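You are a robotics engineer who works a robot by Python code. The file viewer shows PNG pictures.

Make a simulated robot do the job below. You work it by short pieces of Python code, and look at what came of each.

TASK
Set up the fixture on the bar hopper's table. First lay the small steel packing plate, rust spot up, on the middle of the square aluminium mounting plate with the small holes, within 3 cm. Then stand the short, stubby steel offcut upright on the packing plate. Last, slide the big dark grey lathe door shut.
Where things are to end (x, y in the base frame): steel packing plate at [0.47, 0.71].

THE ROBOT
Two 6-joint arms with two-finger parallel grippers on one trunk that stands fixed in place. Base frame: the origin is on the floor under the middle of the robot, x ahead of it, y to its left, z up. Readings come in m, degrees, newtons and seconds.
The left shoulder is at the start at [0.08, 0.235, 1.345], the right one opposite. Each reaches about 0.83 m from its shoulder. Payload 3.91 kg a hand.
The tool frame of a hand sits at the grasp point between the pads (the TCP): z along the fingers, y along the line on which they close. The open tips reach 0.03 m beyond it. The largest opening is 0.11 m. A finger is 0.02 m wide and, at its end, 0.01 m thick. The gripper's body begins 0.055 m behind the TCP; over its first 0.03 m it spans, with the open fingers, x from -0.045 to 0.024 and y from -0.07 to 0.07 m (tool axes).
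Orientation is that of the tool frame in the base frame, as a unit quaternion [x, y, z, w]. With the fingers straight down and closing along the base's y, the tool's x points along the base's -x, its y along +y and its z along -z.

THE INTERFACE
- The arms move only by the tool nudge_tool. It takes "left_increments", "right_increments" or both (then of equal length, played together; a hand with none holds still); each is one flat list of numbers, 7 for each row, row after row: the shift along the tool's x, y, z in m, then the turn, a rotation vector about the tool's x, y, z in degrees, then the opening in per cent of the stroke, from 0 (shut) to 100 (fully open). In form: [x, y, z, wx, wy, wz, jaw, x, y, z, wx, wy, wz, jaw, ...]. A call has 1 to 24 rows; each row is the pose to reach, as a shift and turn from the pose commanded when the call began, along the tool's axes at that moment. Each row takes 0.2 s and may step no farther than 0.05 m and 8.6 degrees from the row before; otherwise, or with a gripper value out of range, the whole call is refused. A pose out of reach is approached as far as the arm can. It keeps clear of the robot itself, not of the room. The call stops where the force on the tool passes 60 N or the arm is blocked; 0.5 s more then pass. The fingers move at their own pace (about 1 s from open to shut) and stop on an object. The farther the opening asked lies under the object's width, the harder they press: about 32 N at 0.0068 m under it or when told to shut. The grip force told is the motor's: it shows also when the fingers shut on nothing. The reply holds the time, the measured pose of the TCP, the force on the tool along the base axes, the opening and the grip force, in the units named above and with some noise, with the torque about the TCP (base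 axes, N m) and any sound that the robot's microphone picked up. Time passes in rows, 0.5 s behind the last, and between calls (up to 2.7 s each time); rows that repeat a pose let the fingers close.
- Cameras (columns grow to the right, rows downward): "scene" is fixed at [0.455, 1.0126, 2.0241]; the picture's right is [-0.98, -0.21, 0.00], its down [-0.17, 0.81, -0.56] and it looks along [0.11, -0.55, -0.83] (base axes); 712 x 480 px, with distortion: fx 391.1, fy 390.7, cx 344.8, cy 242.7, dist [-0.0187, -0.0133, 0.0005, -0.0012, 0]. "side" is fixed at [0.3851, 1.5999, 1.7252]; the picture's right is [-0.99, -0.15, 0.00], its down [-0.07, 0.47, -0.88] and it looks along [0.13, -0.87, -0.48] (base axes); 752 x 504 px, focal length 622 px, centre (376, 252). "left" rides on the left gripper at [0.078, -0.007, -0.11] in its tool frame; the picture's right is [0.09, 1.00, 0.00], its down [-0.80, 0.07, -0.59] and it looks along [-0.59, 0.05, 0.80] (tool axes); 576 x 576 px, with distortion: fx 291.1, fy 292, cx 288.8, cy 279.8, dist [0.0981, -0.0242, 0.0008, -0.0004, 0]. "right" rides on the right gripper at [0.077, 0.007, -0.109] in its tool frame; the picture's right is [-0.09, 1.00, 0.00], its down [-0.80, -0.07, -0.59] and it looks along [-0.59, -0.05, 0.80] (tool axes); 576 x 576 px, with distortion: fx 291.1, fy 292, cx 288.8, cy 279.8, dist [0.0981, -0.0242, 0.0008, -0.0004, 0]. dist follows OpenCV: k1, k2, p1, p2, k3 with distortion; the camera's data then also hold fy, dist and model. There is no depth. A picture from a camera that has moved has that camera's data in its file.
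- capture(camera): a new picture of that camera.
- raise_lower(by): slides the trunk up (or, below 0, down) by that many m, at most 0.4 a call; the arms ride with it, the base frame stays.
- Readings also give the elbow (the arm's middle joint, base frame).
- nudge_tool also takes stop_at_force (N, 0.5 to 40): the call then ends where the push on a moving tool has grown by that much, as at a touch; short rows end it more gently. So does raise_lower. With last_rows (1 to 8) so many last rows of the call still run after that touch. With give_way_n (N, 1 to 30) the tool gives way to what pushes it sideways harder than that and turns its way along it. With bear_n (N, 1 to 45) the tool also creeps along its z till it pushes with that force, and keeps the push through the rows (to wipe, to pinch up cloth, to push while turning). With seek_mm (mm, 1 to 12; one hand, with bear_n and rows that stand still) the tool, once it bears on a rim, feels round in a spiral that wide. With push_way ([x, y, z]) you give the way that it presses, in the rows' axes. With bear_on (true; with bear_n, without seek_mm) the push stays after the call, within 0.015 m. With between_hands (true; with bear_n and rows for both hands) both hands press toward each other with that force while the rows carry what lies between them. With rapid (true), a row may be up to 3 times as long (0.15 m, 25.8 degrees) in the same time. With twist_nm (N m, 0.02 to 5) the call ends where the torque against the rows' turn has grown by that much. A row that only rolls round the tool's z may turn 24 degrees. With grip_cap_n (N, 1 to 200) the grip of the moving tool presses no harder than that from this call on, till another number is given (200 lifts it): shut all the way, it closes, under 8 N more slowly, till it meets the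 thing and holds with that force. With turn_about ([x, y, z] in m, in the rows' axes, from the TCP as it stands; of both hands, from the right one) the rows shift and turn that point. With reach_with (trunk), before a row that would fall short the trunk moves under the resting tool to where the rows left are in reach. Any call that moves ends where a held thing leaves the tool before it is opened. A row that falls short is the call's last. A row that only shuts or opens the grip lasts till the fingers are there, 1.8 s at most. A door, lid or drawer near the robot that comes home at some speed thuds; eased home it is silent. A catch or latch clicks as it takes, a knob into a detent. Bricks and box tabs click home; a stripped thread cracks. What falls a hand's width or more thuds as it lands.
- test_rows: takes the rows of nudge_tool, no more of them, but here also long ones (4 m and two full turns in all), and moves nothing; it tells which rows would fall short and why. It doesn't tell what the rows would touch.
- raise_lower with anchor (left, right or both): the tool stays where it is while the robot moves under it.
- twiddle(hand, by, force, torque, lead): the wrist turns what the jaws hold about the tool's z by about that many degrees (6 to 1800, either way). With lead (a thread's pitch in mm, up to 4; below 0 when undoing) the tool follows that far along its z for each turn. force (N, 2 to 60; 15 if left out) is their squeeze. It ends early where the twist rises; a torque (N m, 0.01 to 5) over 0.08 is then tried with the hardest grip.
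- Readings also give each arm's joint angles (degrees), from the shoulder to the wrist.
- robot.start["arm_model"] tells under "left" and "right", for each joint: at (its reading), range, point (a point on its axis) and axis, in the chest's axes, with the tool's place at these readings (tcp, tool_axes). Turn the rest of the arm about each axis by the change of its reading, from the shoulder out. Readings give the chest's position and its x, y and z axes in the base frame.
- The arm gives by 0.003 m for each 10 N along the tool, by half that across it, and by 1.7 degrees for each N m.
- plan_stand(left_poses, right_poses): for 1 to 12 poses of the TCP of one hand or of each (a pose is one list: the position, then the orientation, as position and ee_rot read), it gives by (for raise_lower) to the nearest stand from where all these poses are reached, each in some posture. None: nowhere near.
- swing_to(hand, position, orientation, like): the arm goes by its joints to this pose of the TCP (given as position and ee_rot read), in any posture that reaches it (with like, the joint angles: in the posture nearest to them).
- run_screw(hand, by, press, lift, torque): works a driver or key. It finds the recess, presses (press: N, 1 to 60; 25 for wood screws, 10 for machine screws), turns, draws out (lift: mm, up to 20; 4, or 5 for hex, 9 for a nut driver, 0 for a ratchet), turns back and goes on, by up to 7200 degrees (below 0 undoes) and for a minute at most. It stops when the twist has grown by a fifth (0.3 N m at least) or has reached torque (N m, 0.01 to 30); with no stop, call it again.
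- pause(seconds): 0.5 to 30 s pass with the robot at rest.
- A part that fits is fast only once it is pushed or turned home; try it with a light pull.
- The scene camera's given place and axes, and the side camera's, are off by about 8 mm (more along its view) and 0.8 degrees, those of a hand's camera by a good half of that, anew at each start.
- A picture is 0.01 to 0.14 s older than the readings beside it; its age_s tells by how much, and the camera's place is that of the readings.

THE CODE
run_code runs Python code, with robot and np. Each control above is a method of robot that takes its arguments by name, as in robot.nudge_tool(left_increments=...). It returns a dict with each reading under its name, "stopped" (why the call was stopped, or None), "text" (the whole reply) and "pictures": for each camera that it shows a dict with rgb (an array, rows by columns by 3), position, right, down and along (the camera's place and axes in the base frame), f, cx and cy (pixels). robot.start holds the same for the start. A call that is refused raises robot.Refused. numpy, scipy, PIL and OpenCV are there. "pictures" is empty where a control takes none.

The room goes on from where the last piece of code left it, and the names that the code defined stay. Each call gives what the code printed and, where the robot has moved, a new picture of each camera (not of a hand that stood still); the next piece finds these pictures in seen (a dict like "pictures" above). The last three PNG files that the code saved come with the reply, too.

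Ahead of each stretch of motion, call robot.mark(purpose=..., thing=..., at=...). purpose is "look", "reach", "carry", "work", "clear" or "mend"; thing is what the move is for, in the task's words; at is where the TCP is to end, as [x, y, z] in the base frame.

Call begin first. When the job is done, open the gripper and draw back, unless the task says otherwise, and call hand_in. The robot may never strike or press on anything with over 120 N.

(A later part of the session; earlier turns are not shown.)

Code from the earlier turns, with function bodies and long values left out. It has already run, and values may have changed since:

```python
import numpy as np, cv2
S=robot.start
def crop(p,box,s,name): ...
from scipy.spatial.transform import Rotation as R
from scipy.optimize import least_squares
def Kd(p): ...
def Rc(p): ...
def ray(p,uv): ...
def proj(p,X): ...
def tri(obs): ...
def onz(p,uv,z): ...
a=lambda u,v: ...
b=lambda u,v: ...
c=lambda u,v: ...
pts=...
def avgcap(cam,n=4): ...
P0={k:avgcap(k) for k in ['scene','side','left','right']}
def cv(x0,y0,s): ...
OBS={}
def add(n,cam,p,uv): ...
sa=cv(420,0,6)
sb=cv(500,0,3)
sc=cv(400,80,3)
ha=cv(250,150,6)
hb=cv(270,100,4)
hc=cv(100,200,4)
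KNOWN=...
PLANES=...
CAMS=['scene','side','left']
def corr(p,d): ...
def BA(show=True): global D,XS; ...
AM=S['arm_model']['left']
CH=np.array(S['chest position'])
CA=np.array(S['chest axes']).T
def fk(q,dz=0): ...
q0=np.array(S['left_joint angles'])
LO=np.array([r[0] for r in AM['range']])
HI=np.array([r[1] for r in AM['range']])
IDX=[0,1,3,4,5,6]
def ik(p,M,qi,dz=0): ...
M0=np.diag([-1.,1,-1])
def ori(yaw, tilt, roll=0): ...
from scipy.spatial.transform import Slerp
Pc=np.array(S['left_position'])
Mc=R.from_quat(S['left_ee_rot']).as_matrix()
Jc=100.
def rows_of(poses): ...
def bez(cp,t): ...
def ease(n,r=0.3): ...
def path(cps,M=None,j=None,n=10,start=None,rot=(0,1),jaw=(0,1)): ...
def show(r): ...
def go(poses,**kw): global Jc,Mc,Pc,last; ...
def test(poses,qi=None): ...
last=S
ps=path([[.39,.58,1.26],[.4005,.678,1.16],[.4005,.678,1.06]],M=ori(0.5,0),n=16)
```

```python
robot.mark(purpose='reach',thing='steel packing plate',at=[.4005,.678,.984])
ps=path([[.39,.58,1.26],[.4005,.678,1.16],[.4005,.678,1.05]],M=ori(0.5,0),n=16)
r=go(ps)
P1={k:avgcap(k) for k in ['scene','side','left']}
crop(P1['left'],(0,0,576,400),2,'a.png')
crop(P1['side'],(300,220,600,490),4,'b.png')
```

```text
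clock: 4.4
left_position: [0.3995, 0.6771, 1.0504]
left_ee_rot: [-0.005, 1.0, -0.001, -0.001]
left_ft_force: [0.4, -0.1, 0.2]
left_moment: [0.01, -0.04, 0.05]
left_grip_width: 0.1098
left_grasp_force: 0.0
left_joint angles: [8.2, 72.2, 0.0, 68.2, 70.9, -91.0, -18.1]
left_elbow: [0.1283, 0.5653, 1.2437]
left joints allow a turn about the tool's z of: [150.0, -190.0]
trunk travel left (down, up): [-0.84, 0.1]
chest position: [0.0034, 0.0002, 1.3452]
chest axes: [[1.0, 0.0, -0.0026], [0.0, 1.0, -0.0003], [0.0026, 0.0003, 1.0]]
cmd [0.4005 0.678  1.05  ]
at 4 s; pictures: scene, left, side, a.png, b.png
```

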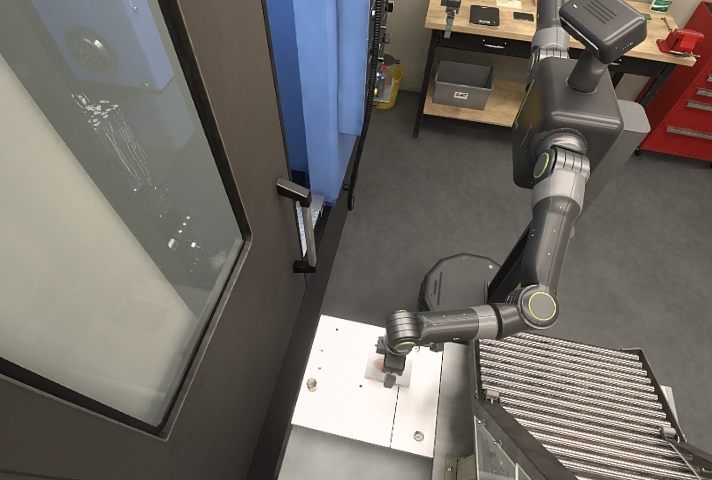

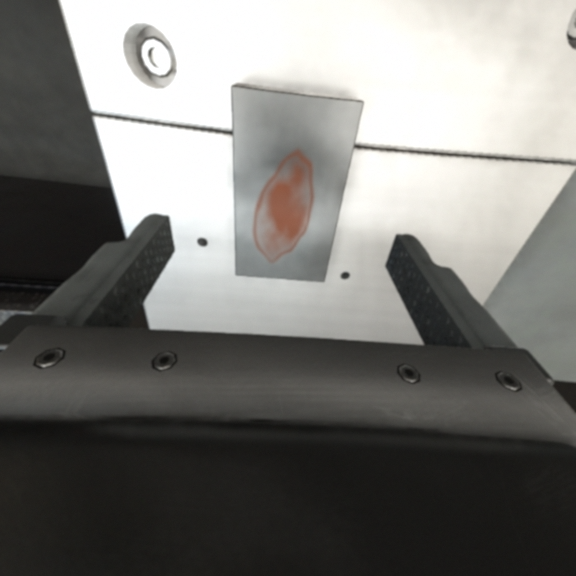

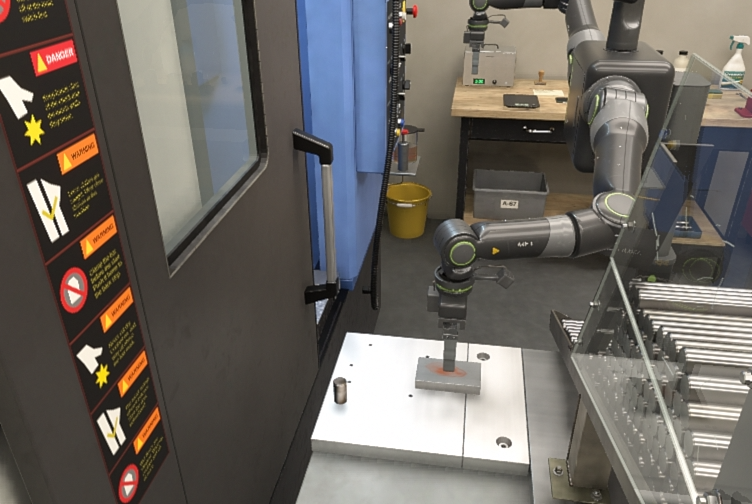

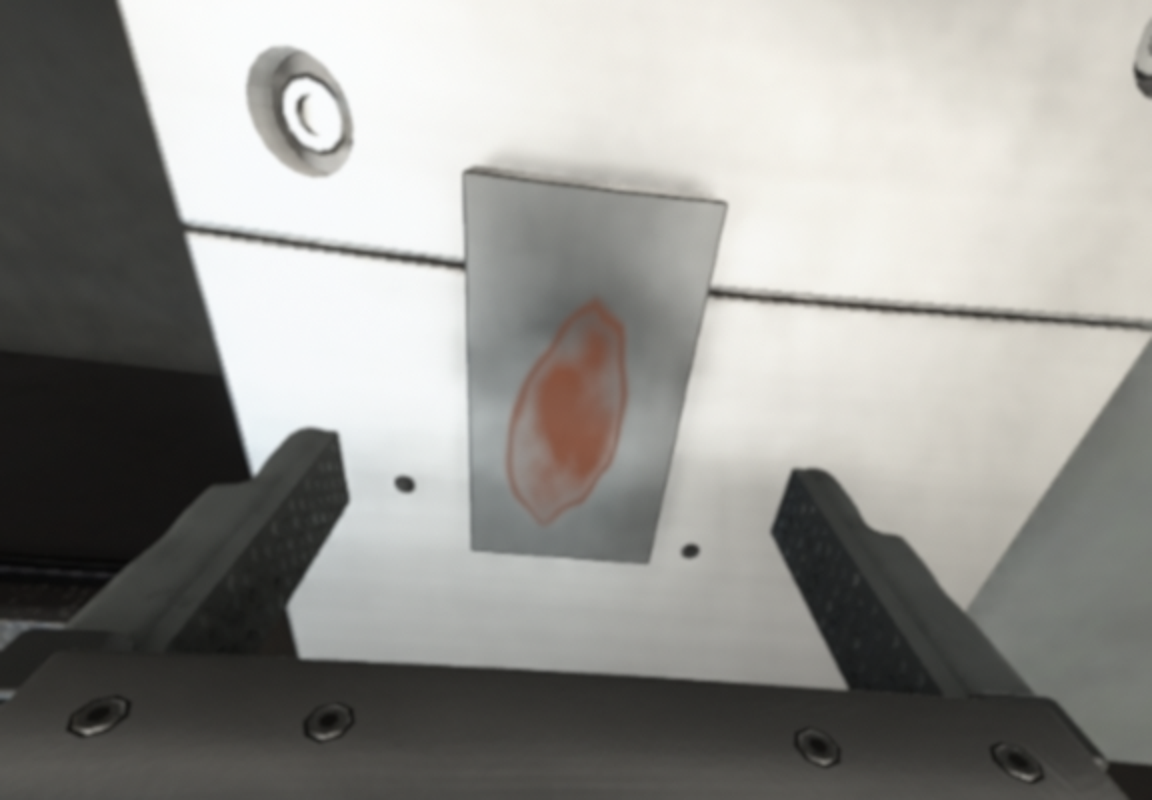

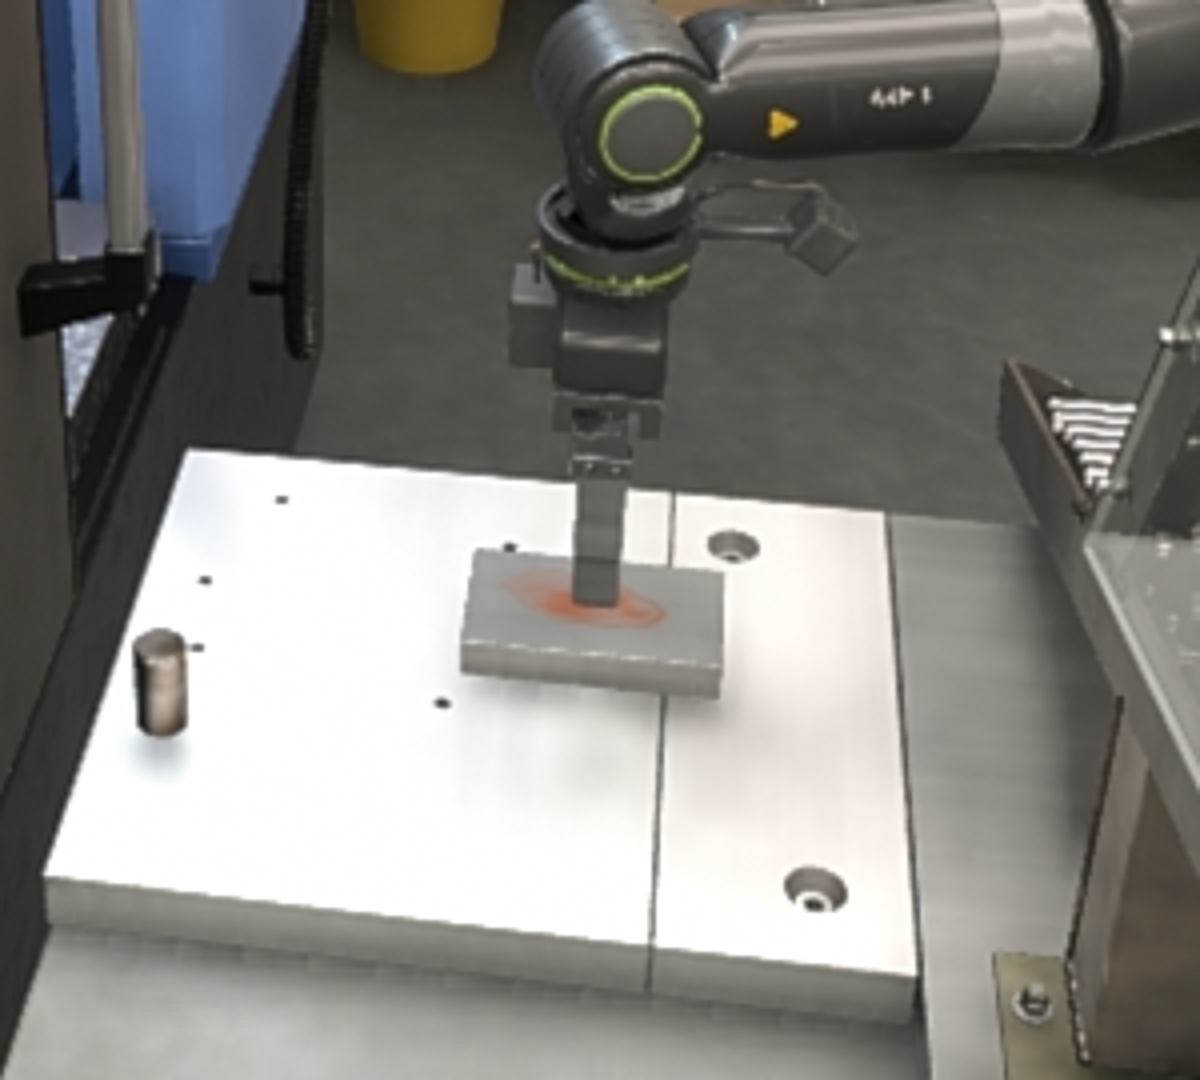

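```python
la=cv(0,0,2)
for n,uv in {'p_far-x':(464,173),'p_near-x':(727,204),'p_far+x':(471,549),'p_near+x':(649,563),'h2':(404,484),'h3':(690,551),'m_far-x':(184,227),'m_near-x':(1151,326)}.items():
    print(n,proj(corr(P1['left'],D['left']),XS[n])[0]-la(*uv))
    if n!='m_near-x': add(n,'left',P1['left'],la(*uv))
p1=np.array(r['left_position']);M1=R.from_quat(r['left_ee_rot']).as_matrix()
for n,t,uv in [('f1',[.01,-.055,.03],(336,432)),('f2',[-.01,-.055,.03],(349,500)),('f3',[.01,.055,.03],(794,469)),('f4',[-.01,.055,.03],(771,531))]:
    X=p1+M1@t;print(n,proj(corr(P1['left'],D['left']),X)[0]-la(*uv),proj(P1['left'],X)[0]-la(*uv))
    KNOWN[n]=(X,[.001,.0005,.001]);add(n,'left',P1['left'],la(*uv))
KNOWN['tip1']=(p1+M1@[0,.061,.03],[.001,.003,.001]);add('tip1','side',P1['side'],cv(300,220,4)(595,605))
BA()
```

```text
p_far-x [-4.9262  1.509 ]
p_near-x [-5.5055  3.6798]
p_far+x [0.9141 1.7387]
p_near+x [-1.9495  2.0013]
h2 [-0.6216  1.5084]
h3 [-1.786   1.8468]
m_far-x [-2.8817  3.154 ]
m_near-x [3.9609 2.8361]
f1 [ 2.1291 -0.052 ] [11.6848  1.9159]
f2 [1.915  1.8959] [10.4446  2.2525]
f3 [-3.7744 -0.5367] [-3.571   0.9335]
f4 [-3.5225  1.5351] [-2.9765  1.6859]
cost 25.762218333101238
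scene [-1.5 -3.3  3.4] [ 0.11  0.02 -0.88]
side [-2.1 -0.3 -5.5] [-0.32 -0.52  0.04]
left [0.8 0.4 8.8] [0.24 0.29 0.12]
m_far+x [0.6202 0.5589 0.9472] [0.1, 0.2, 0.1]
m_near+x [0.62  0.865 0.947] [0.0, 0.1, 0.1]
m_far-x [0.3663 0.5596 0.947 ] [0.2, 0.3, 0.4, 0.2]
m_near-x [0.3657 0.8648 0.947 ] [0.2, 0.2]
e_far [0.2593 0.5597 0.947 ] [0.3, 0.4, 0.2]
e_near [0.2597 0.8642 0.9471] [0.1, 0.0]
h1 [0.5642 0.5957 0.9472] [0.3, 0.2, 0.3]
h2 [0.4453 0.6158 0.9472] [0.3, 0.2, 0.3, 0.2]
h3 [0.4662 0.7347 0.9472] [0.4, 0.3, 0.3, 0.2]
h4 [0.5848 0.7141 0.9472] [0.1, 0.1, 0.0]
h5 [0.5908 0.6646 0.9471] [0.1, 0.1]
bolt [0.3354 0.5994 0.9472] [0.1, 0.2, 0.1]
p_far+x [0.4595 0.6448 0.9675] [0.5, 0.5, 0.9, 0.6]
p_far-x [0.3413 0.6444 0.9672] [0.3, 0.2, 1.0, 0.3]
p_near+x [0.4597 0.7138 0.9674] [0.4, 0.3, 0.3, 0.2]
p_near-x [0.3412 0.7135 0.9675] [0.7, 0.3, 0.4, 0.3]
cyl_top [0.5906 0.7665 0.9928] [0.1, 0.1, 0.1]
tip0 [0.3815 0.4611 1.3346] [0.5, 0.7]
ring0 [0.3906 0.4295 1.5547] [0.2, 0.1]
hop_corner [0.198  0.488  0.9985] [0.0, 0.0]
glass_low [0.2076 0.7855 1.1096] [0.2, 0.3]
glass_mid [0.2078 0.9008 1.3517] [0.1, 0.1]
hd_top_in [0.7497 0.4196 1.3326] [0.1, 0.1]
hd_top_out [0.6755 0.4211 1.3045] [0.5, 0.4]
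bar_low [0.6738 0.4124 0.9796] [0.9, 0.2, 0.5]
blue_low [ 0.7433 -0.0988  0.6278] [0.4, 0.1, 0.3]
f1 [0.3905 0.6217 1.0212] [0.1]
f2 [0.4093 0.6219 1.0205] [0.1]
f3 [0.3893 0.7322 1.0209] [0.1]
f4 [0.4081 0.7323 1.0202] [0.1]
tip1 [0.3992 0.7422 1.0198] [0.3]
at 4 s; pictures: none, as the robot has not moved
```

```python
ps=path([[.401,.6795,.9815]],M=ori(0.2,0),j=85,n=6)
ps+=[(ps[-1][0],ps[-1][1],0)]
r=go(ps)
P2={k:avgcap(k,2) for k in ['side']}
crop(P2['side'],(380,300,530,420),6,'b.png')
```

```text
clock: 7.2
left_position: [0.4004, 0.6806, 0.9825]
left_ee_rot: [0.0, 1.0, -0.001, 0.0]
left_ft_force: [-1.8, -2.1, 0.9]
left_moment: [0.35, -0.35, 0.02]
left_grip_width: 0.0699
left_grasp_force: 32.1
left_joint angles: [9.6, 64.5, 0.0, 61.3, 63.4, -86.5, -23.4]
left_elbow: [0.1396, 0.5492, 1.2022]
left joints allow a turn about the tool's z of: [140.0, -190.0]
trunk travel left (down, up): [-0.84, 0.1]
chest position: [0.0034, 0.0001, 1.3452]
chest axes: [[1.0, 0.0001, -0.0026], [-0.0001, 1.0, -0.0002], [0.0026, 0.0002, 1.0]]
cmd [0.401  0.6795 0.9815]
at 7 s; pictures: scene, left, side, b.png
```

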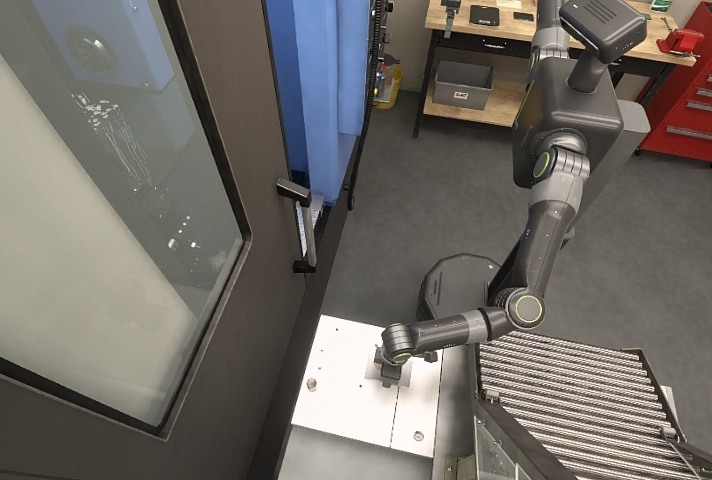

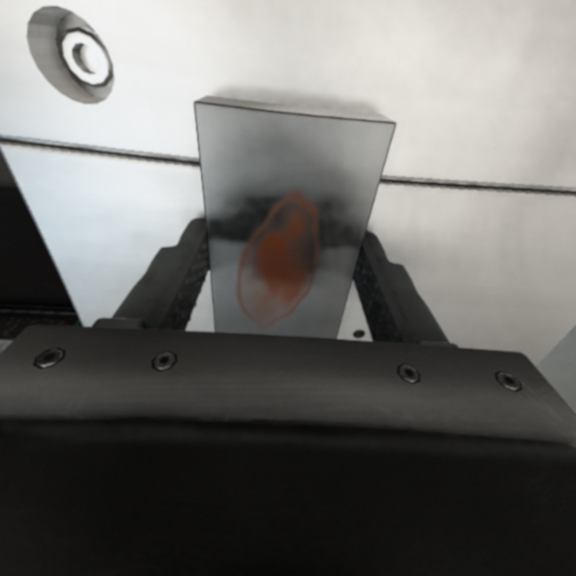

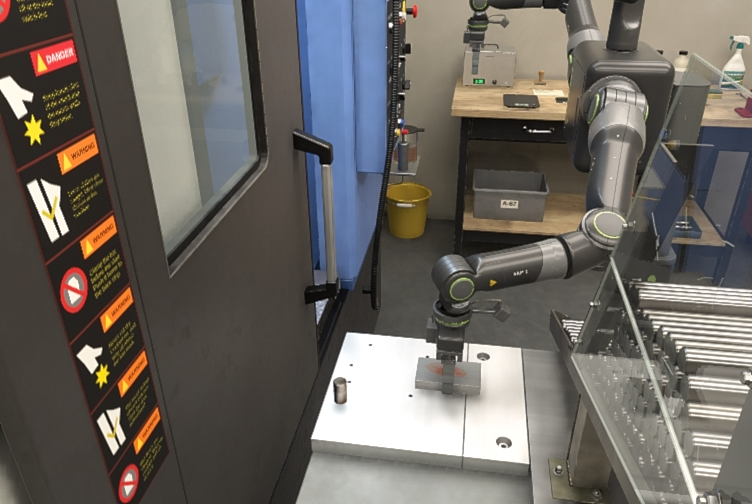

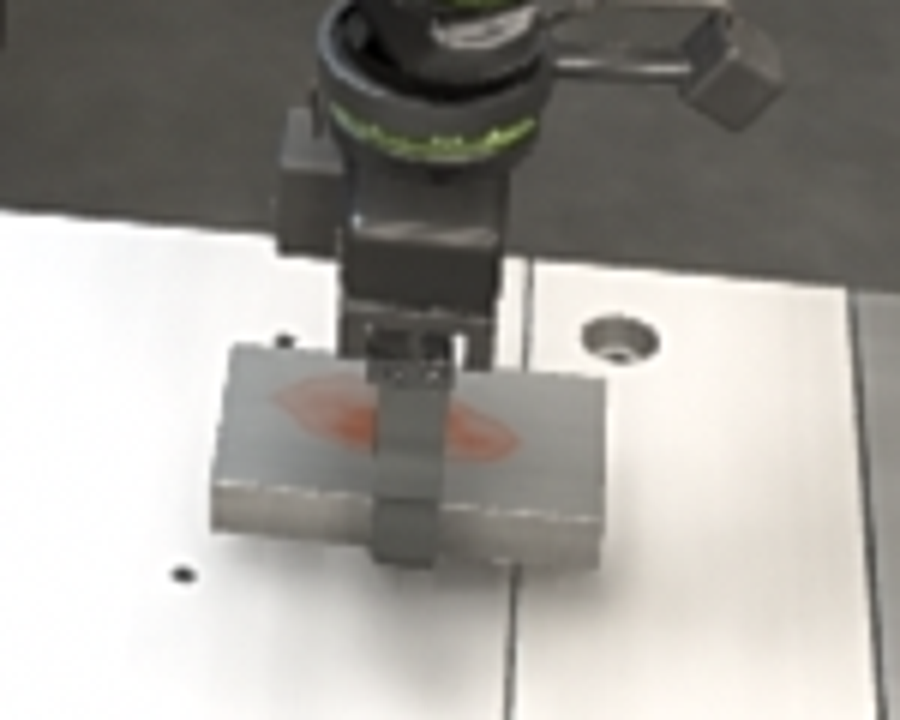

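```python
robot.mark(purpose='carry',thing='steel packing plate',at=[.473,.711,.982])
ps=path([[.401,.6795,1.04],[.473,.711,1.04],[.473,.711,.995]],n=10)
t=robot.test_rows(left_increments=rows_of(ps))['text'];print(t)
if 'every row' in t:
    r=go(ps)
    P2={k:avgcap(k,2) for k in ['side']}
    crop(P2['side'],(320,300,490,440),6,'b.png')
```

```text
every row is in reach
clock: 10.1
left_position: [0.4723, 0.7103, 0.9959]
left_ee_rot: [0.0, 1.0, -0.001, -0.001]
left_ft_force: [0.1, -0.8, -13.3]
left_moment: [0.0, -0.03, 0.0]
left_grip_width: 0.0699
left_grasp_force: 31.6
left_joint angles: [34.8, 58.1, 0.0, 31.9, 46.9, -87.0, -38.4]
left_elbow: [0.2478, 0.5186, 1.2177]
left joints allow a turn about the tool's z of: [130.0, -210.0]
trunk travel left (down, up): [-0.84, 0.1]
chest position: [0.0069, 0.0025, 1.345]
chest axes: [[1.0, 0.0, -0.0044], [0.0, 1.0, -0.0022], [0.0044, 0.0022, 1.0]]
cmd [0.473 0.711 0.995]
at 10 s; pictures: scene, left, side, b.png
```

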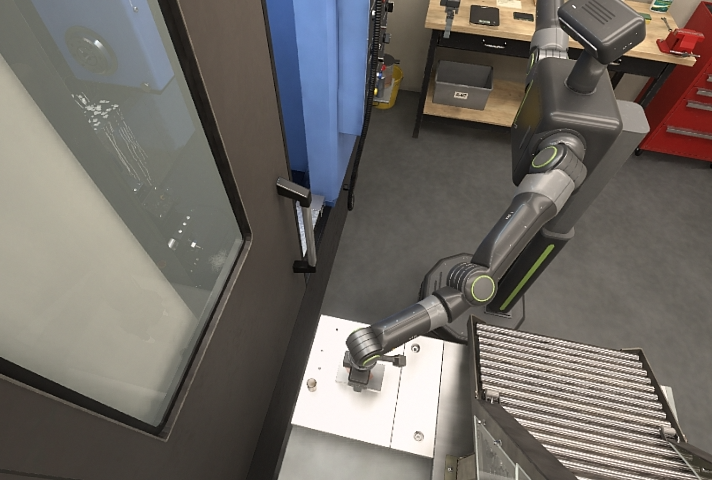

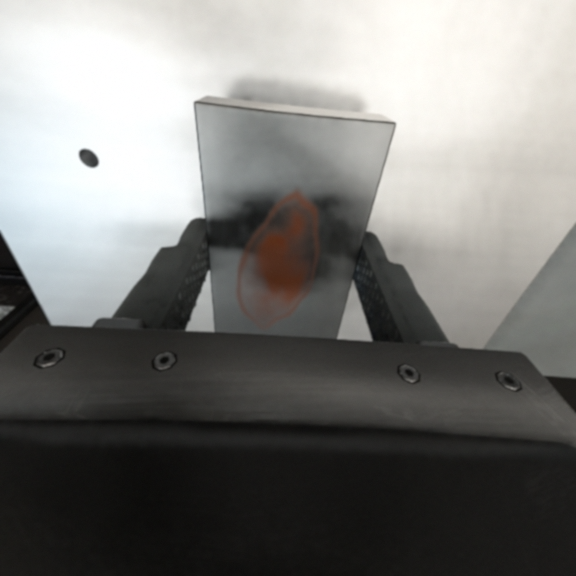

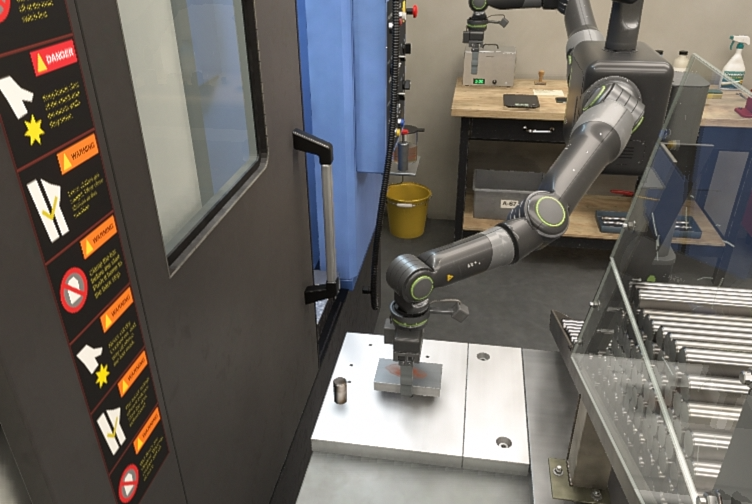

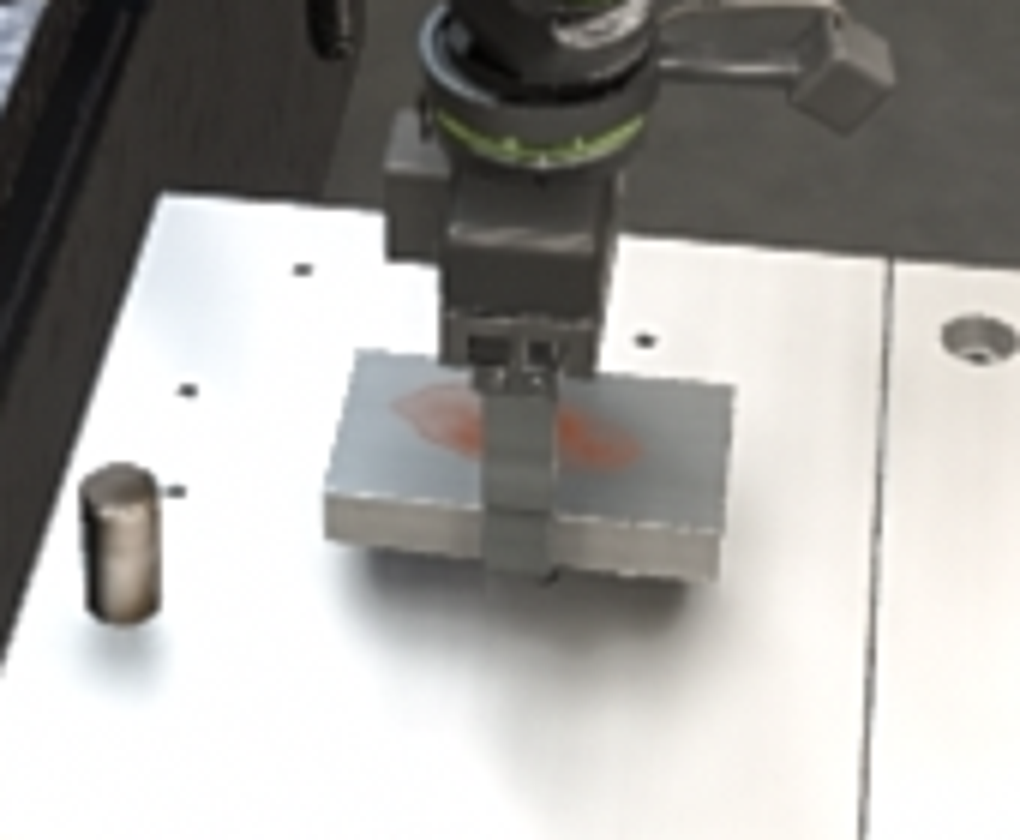

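```python
ps=[(np.array([.473,.711,z]),Mc,0) for z in [.991,.987,.984,.982,.980,.978,.977]]
r=go(ps,stop_at_force=10)
```

```text
clock: 11.7
left_position: [0.4725, 0.7119, 0.983]
left_ee_rot: [0.0, 1.0, 0.0, -0.002]
left_ft_force: [-1.6, 0.3, -4.7]
left_moment: [0.3, -0.09, -0.12]
left_grip_width: 0.0699
left_grasp_force: 32.1
left_joint angles: [37.4, 56.8, 0.0, 25.7, 44.9, -83.9, -41.2]
left_elbow: [0.2617, 0.5096, 1.2202]
left joints allow a turn about the tool's z of: [130.0, -210.0]
trunk travel left (down, up): [-0.84, 0.1]
chest position: [0.0056, 0.0007, 1.3457]
chest axes: [[1.0, 0.0001, -0.0036], [-0.0001, 1.0, -0.0009], [0.0036, 0.0009, 1.0]]
cmd [0.473 0.711 0.977]
at 12 s; pictures: scene, left, side
```

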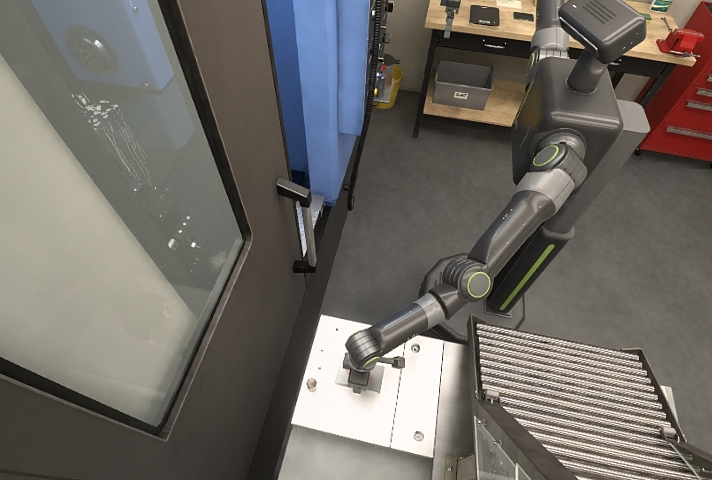

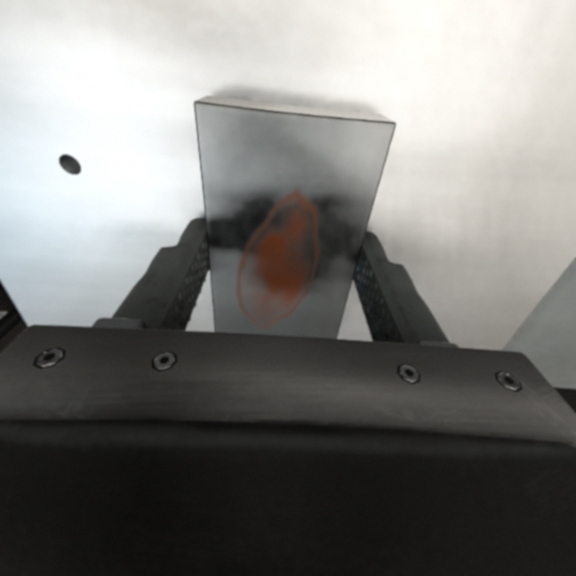

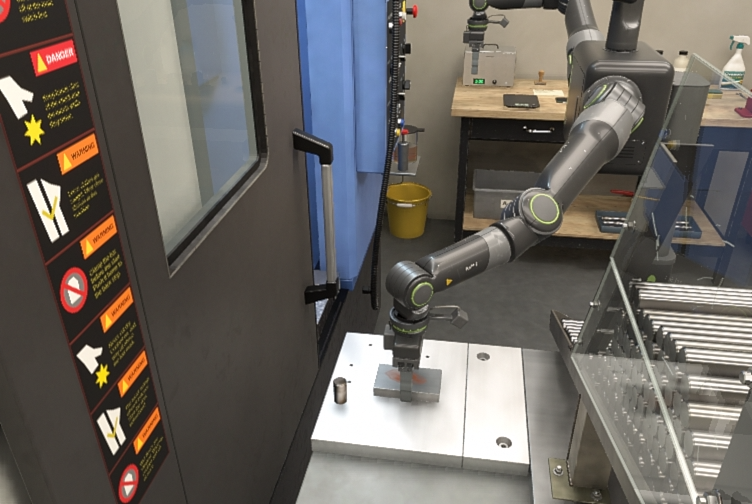

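```python
Mg=ori(46,40); CYL=np.array([.5906,.7665,.973]); G=CYL-0.014*Mg[:,2]; PRE=G-0.05*Mg[:,2]
A=[(np.array([.473,.7115,.981]),Mc,85.)]
A+=path([[.473,.7115,1.022]],n=4,start=A[-1])
B=path([[.475,.712,1.045],PRE-0.04*Mg[:,2],PRE],M=Mg,j=50,n=12,start=A[-1])
test(A+B)
```

```text
every row is in reach
[0.473 0.712 0.981] 85 [ 39.  56.   0.  22.  44. -82. -43.] 0.0 el [0.27 0.51 1.22] wr [0.47 0.71 1.17]
[0.473 0.712 0.987] 85 [ 39.  57.   0.  24.  44. -84. -42.] 0.0 el [0.27 0.51 1.22] wr [0.47 0.71 1.18]
[0.473 0.712 1.002] 85 [ 37.  58.   0.  28.  45. -86. -40.] 0.0 el [0.26 0.51 1.22] wr [0.47 0.71 1.19]
[0.473 0.712 1.016] 85 [ 37.  59.   0.  31.  46. -89. -38.] 0.0 el [0.26 0.52 1.23] wr [0.47 0.71 1.21]
[0.473 0.712 1.022] 85 [ 36.  59.   0.  32.  47. -89. -38.] 0.0 el [0.25 0.52 1.23] wr [0.47 0.71 1.21]
[0.473 0.712 1.024] 84 [ 35.  60.   0.  34.  48. -89. -37.] 0.0 el [0.25 0.52 1.23] wr [0.47 0.71 1.21]
[0.476 0.712 1.028] 83 [ 33.  60.   0.  38.  50. -89. -33.] 0.0 el [0.24 0.53 1.23] wr [0.47 0.71 1.22]
[0.482 0.713 1.034] 80 [ 31.  61.   0.  42.  52. -87. -27.] 0.0 el [0.23 0.53 1.22] wr [0.46 0.7  1.22]
[0.493 0.714 1.039] 76 [ 29.  62.   0.  46.  53. -83. -19.] 0.0 el [0.22 0.53 1.22] wr [0.46 0.7  1.23]
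[0.506 0.716 1.042] 72 [ 28.  62.   0.  48.  53. -78. -12.] 0.0 el [0.22 0.53 1.22] wr [0.46 0.69 1.22]
[0.518 0.719 1.042] 68 [ 26.  61.   0.  51.  51. -74.  -5.] 0.0 el [0.21 0.53 1.21] wr [0.46 0.68 1.22]
[0.53  0.722 1.041] 63 [ 26.  60.   0.  52.  48. -69.   2.] 0.0 el [0.21 0.53 1.21] wr [0.47 0.67 1.21]
[0.542 0.726 1.038] 59 [ 25.  59.   0.  52.  44. -64.  10.] 0.0 el [0.21 0.53 1.2 ] wr [0.47 0.67 1.2 ]
[0.552 0.73  1.032] 55 [ 25.  57.   0.  52.  40. -60.  17.] 0.0 el [0.22 0.52 1.19] wr [0.47 0.66 1.19]
[0.558 0.734 1.027] 52 [ 25.  56.   0.  52.  36. -56.  22.] 0.0 el [0.22 0.52 1.18] wr [0.48 0.65 1.18]
[0.561 0.736 1.023] 51 [ 25.  55.   0.  51.  33. -54.  25.] 0.0 el [0.22 0.51 1.18] wr [0.48 0.65 1.17]
[0.562 0.737 1.022] 50 [ 25.  55.   0.  51.  32. -53.  27.] 0.0 el [0.22 0.51 1.18] wr [0.48 0.65 1.17]
at 12 s; pictures: scene, side
```

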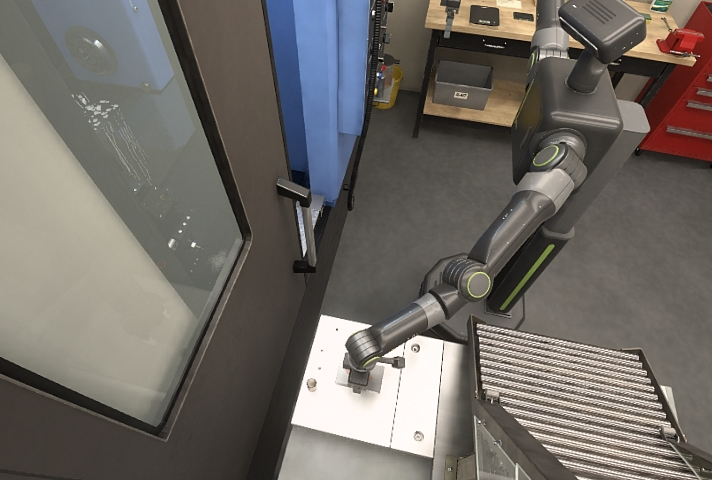

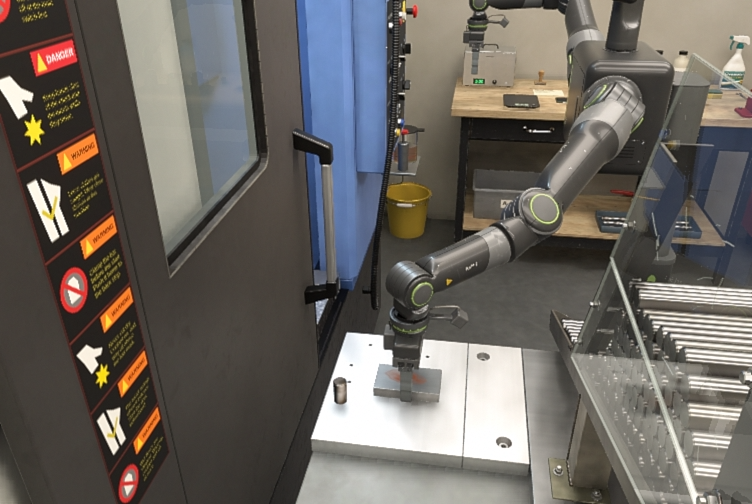

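```python
robot.mark(purpose='clear',thing='steel packing plate',at=[.473,.7115,1.022])
r=go([(A[0][0],A[0][1],72.)]+A)
if not r['stopped'] and r['left_grip_width']>.085:
    robot.mark(purpose='reach',thing='steel offcut',at=[float(x) for x in G])
    r=go(B)
    P3={k:avgcap(k) for k in ['scene','side','left']}
    crop(P3['left'],(150,100,430,350),4,'a.png')
    crop(P3['side'],(290,280,490,440),6,'b.png')
```

```text
clock: 14.5
left_position: [0.4724, 0.7118, 1.0218]
left_ee_rot: [0.0, 1.0, 0.001, 0.002]
left_ft_force: [-0.4, 0.5, -0.1]
left_moment: [0.0, 0.01, 0.03]
left_grip_width: 0.0938
left_grasp_force: 0.1
left_joint angles: [34.7, 59.9, 0.0, 34.8, 48.1, -89.8, -37.2]
left_elbow: [0.2482, 0.5242, 1.2287]
left joints allow a turn about the tool's z of: [130.0, -210.0]
trunk travel left (down, up): [-0.84, 0.1]
chest position: [0.0046, 0.0003, 1.3451]
chest axes: [[1.0, 0.0, -0.0033], [0.0, 1.0, -0.0003], [0.0033, 0.0003, 1.0]]
cmd [0.473  0.7115 1.022 ]
clock: 17.1
left_position: [0.5615, 0.7356, 1.0226]
left_ee_rot: [-0.364, 0.866, 0.134, 0.314]
left_ft_force: [1.2, -0.4, -0.1]
left_moment: [-0.01, -0.03, -0.03]
left_grip_width: 0.0549
left_grasp_force: 0.0
left_joint angles: [24.3, 55.5, 0.0, 52.5, 33.2, -53.8, 27.1]
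left_elbow: [0.2141, 0.5127, 1.179]
left joints allow a turn about the tool's z of: [200.0, -140.0]
trunk travel left (down, up): [-0.84, 0.1]
chest position: [0.0046, 0.0001, 1.3451]
chest axes: [[1.0, 0.0, -0.0032], [0.0, 1.0, -0.0001], [0.0032, 0.0001, 1.0]]
cmd [0.562  0.7369 1.022 ]
at 17 s; pictures: scene, left, side, a.png, b.png
```

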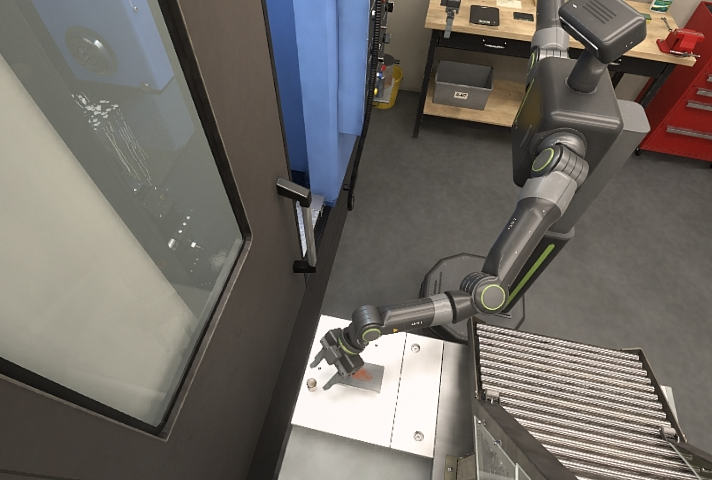

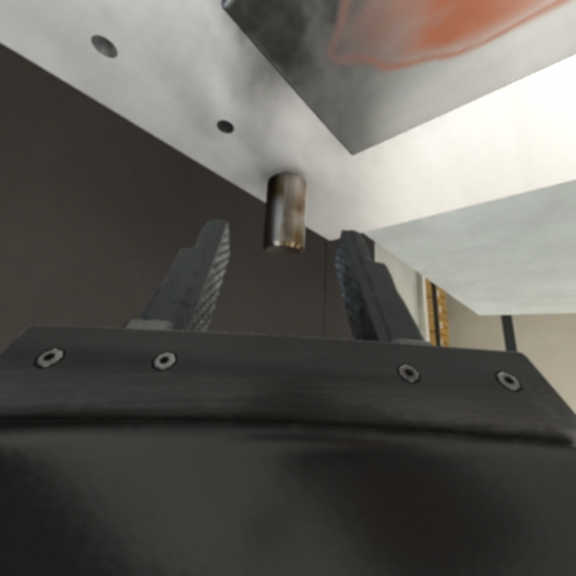

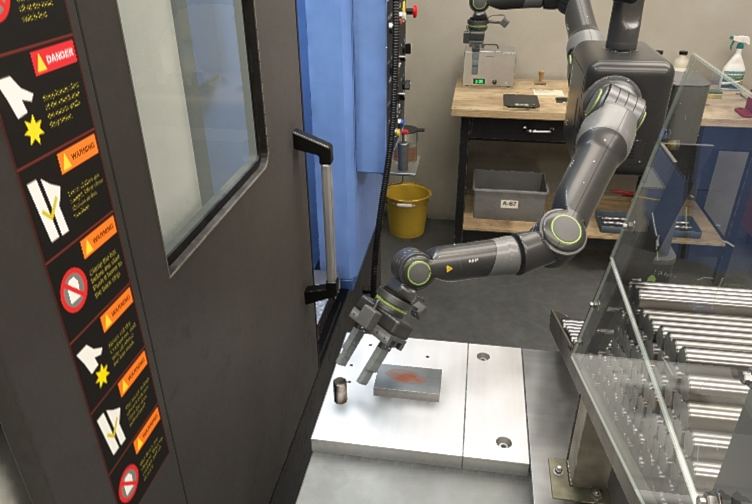

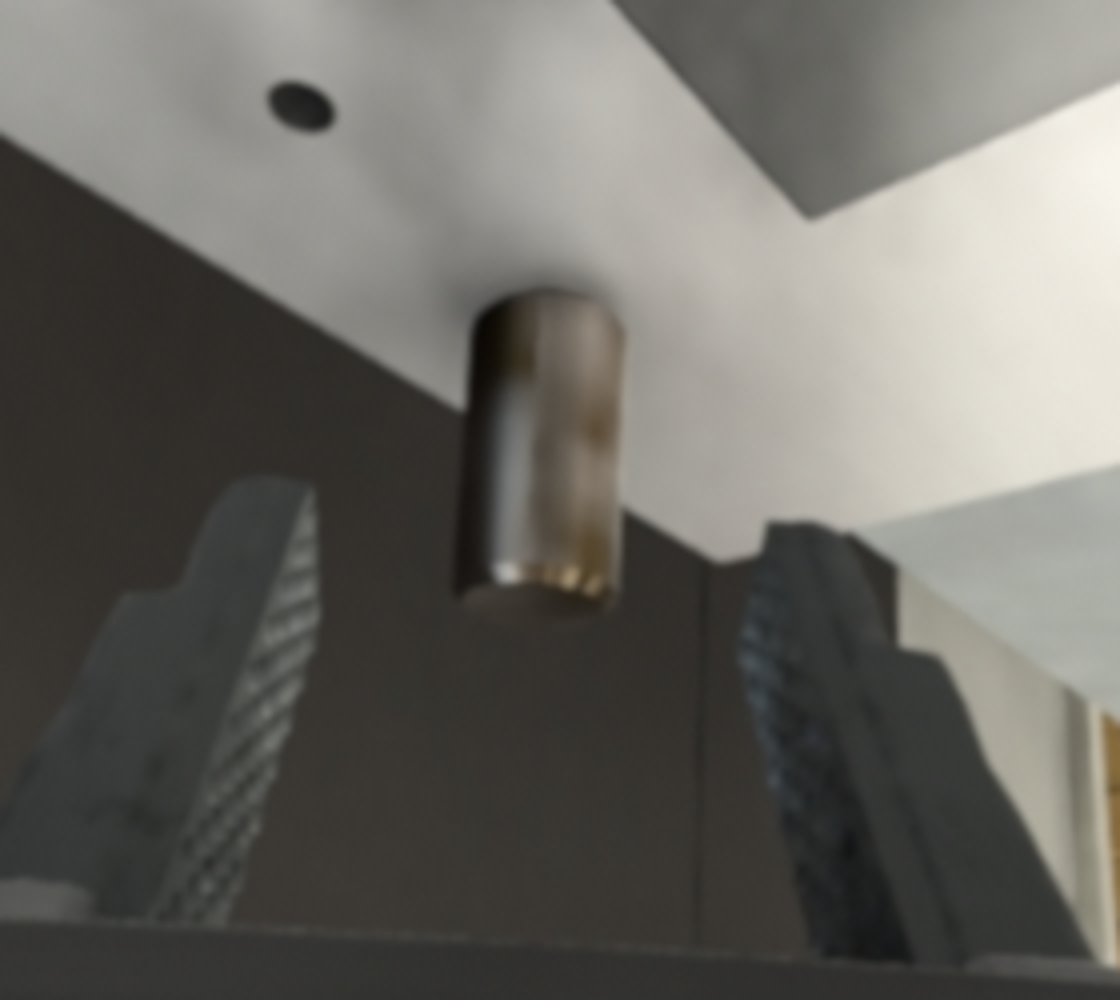

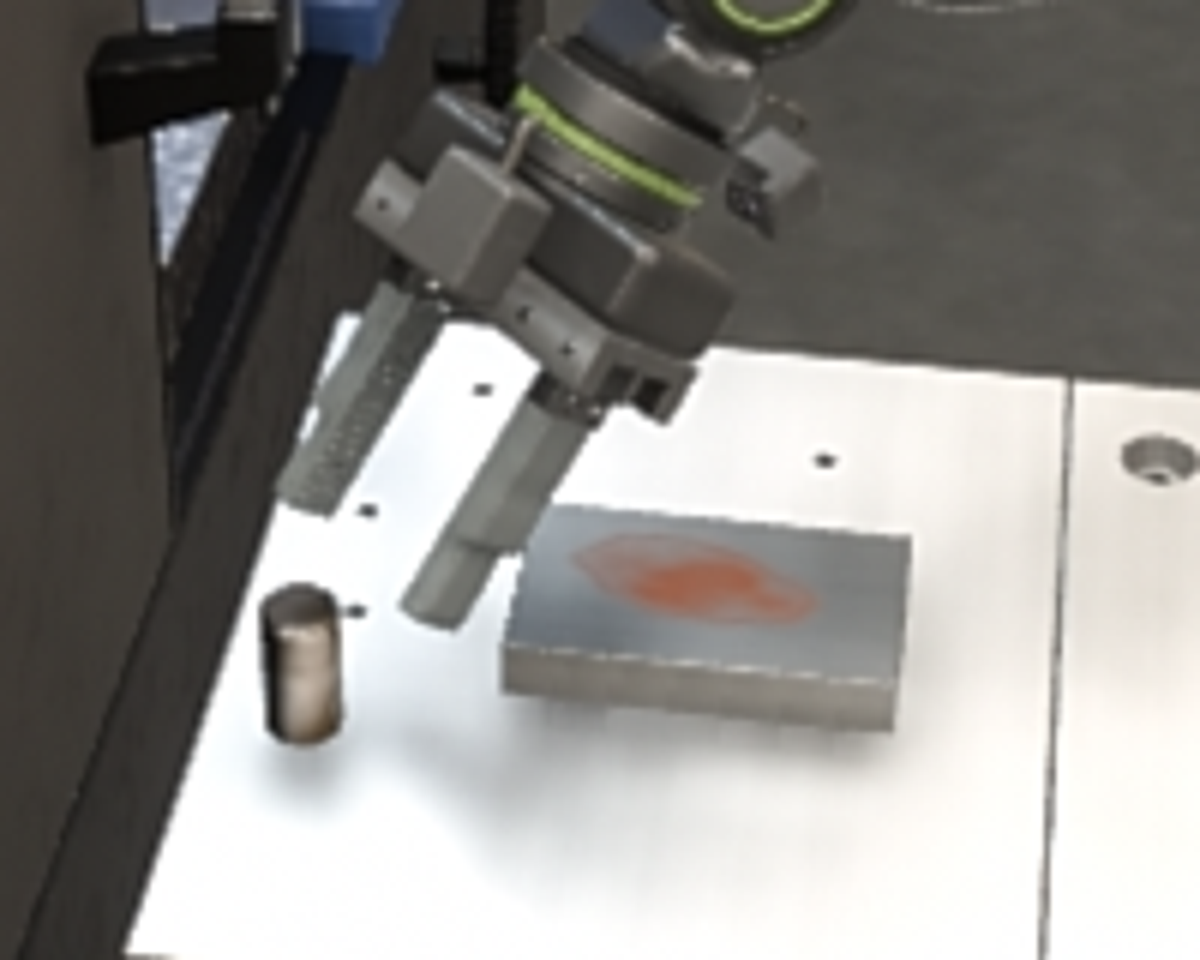

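```python
la=cv(150,100,4); sb2=cv(290,280,6)
for n,uv in {'h4':la(301,106),'h5':np.array([103.8,45.5]),'m_near+x':la(718,564),'cyl_top':la(536,597)}.items():
    print(n,proj(corr(P3['left'],D['left']),XS[n])[0]-uv); add(n,'left',P3['left'],uv)
add('q_near+x','left',P3['left'],la(811,219));add('q_near+x','side',P3['side'],sb2(502,645))
BA()
print('bottom',onz(corr(P3['left'],D['left']),la(549,333),XS['h4'][2]))
zt=XS['q_near+x'][2]
cs=[onz(corr(P3['side'],D['side']),sb2(*uv),zt) for uv in [(502,645),(897,682),(912,536)]];print(cs,(cs[0]+cs[2])/2)
```

```text
h4 [-1.0861 -5.0331]
h5 [-4.8568 -8.1264]
m_near+x [ 0.8019 -2.2079]
cyl_top [-1.8967 -1.8246]
cost 30.27203353970468
scene [-1.7 -4.   2.5] [ 0.08  0.06 -0.88]
side [-2.1 -1.  -5.7] [-0.31 -0.5   0.03]
left [0.9 0.5 7.7] [0.22 0.34 0.14]
m_far+x [0.6194 0.5594 0.9489] [0.1, 0.1, 0.1]
m_near+x [0.6199 0.8653 0.9489] [0.3, 0.4, 0.4, 0.5]
m_far-x [0.3657 0.5603 0.9487] [0.2, 0.3, 0.6, 0.3]
m_near-x [0.3653 0.8652 0.9488] [0.3, 0.3]
e_far [0.2589 0.5601 0.9487] [0.3, 0.4, 0.3]
e_near [0.2593 0.8647 0.9489] [0.0, 0.0]
h1 [0.5635 0.5962 0.9489] [0.3, 0.2, 0.3]
h2 [0.4445 0.6163 0.9489] [0.3, 0.3, 0.3, 0.2]
h3 [0.4655 0.7349 0.9488] [0.4, 0.3, 0.4, 0.3]
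h4 [0.5845 0.7147 0.9491] [0.1, 0.2, 0.2, 0.2]
h5 [0.5901 0.6658 0.949 ] [0.2, 0.2, 0.0]
bolt [0.3349 0.5998 0.9489] [0.1, 0.2, 0.0]
p_far+x [0.4588 0.6451 0.9688] [0.5, 0.5, 1.0, 0.6]
p_far-x [0.3408 0.6447 0.9686] [0.2, 0.2, 1.0, 0.3]
p_near+x [0.459  0.714  0.9688] [0.4, 0.3, 0.5, 0.3]
p_near-x [0.3406 0.7137 0.9689] [0.6, 0.3, 0.3, 0.3]
cyl_top [0.5895 0.7672 0.994 ] [0.2, 0.5, 0.2, 0.3]
tip0 [0.3811 0.461  1.3354] [0.4, 0.7]
ring0 [0.3903 0.4293 1.5555] [0.1, 0.1]
hop_corner [0.1976 0.4886 1.0001] [0.0, 0.0]
glass_low [0.2073 0.7859 1.111 ] [0.2, 0.2]
glass_mid [0.2076 0.901  1.3529] [0.0, 0.0]
hd_top_in [0.7491 0.42   1.3337] [0.1, 0.1]
hd_top_out [0.6749 0.4215 1.3057] [0.5, 0.4]
bar_low [0.673  0.413  0.9811] [0.9, 0.2, 0.5]
blue_low [ 0.7419 -0.0966  0.6306] [0.4, 0.1, 0.3]
f1 [0.3903 0.6216 1.0213] [0.2]
f2 [0.4093 0.6218 1.0206] [0.2]
f3 [0.389  0.7325 1.0214] [0.3]
f4 [0.4079 0.7327 1.0207] [0.3]
tip1 [0.399  0.7411 1.0199] [0.2]
q_near+x [0.5324 0.7454 0.9687] [0.0, 0.1]
bottom [0.5907 0.7682 0.9491]
[array([0.5321, 0.7454, 0.9687]), array([0.4128, 0.7437, 0.9687]), array([0.4128, 0.6755, 0.9687])] [0.4725 0.7105 0.9687]
at 17 s; pictures: none, as the robot has not moved
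```

```python
CYL=np.array([.5898,.7678,.9735]); G=CYL-0.014*Mg[:,2]
ps=path([G],j=38,n=6); ps+=[(ps[-1][0],ps[-1][1],0)]
t=robot.test_rows(left_increments=rows_of(ps))['text'];print(t)
if 'every row' in t:
    r=go(ps)
    P4={k:avgcap(k,2) for k in ['side','left']}
    crop(P4['left'],(150,100,430,350),3,'a.png')
    crop(P4['side'],(290,280,490,440),5,'b.png')
```

```text
every row is in reach
clock: 19.6
left_position: [0.5829, 0.7627, 0.9833]
left_ee_rot: [-0.368, 0.865, 0.133, 0.315]
left_ft_force: [-0.5, 0.4, 1.0]
left_moment: [0.0, -0.04, -0.01]
left_grip_width: 0.0241
left_grasp_force: 31.5
left_joint angles: [38.5, 50.9, 0.0, 23.4, 33.9, -39.8, 11.8]
left_elbow: [0.2795, 0.4878, 1.1977]
left joints allow a turn about the tool's z of: [180.0, -160.0]
trunk travel left (down, up): [-0.84, 0.1]
chest position: [0.0047, 0.0, 1.3451]
chest axes: [[1.0, 0.0, -0.0034], [0.0, 1.0, -0.0001], [0.0034, 0.0001, 1.0]]
cmd [0.5835 0.7613 0.9842]
at 20 s; pictures: scene, left, side, a.png, b.png
```

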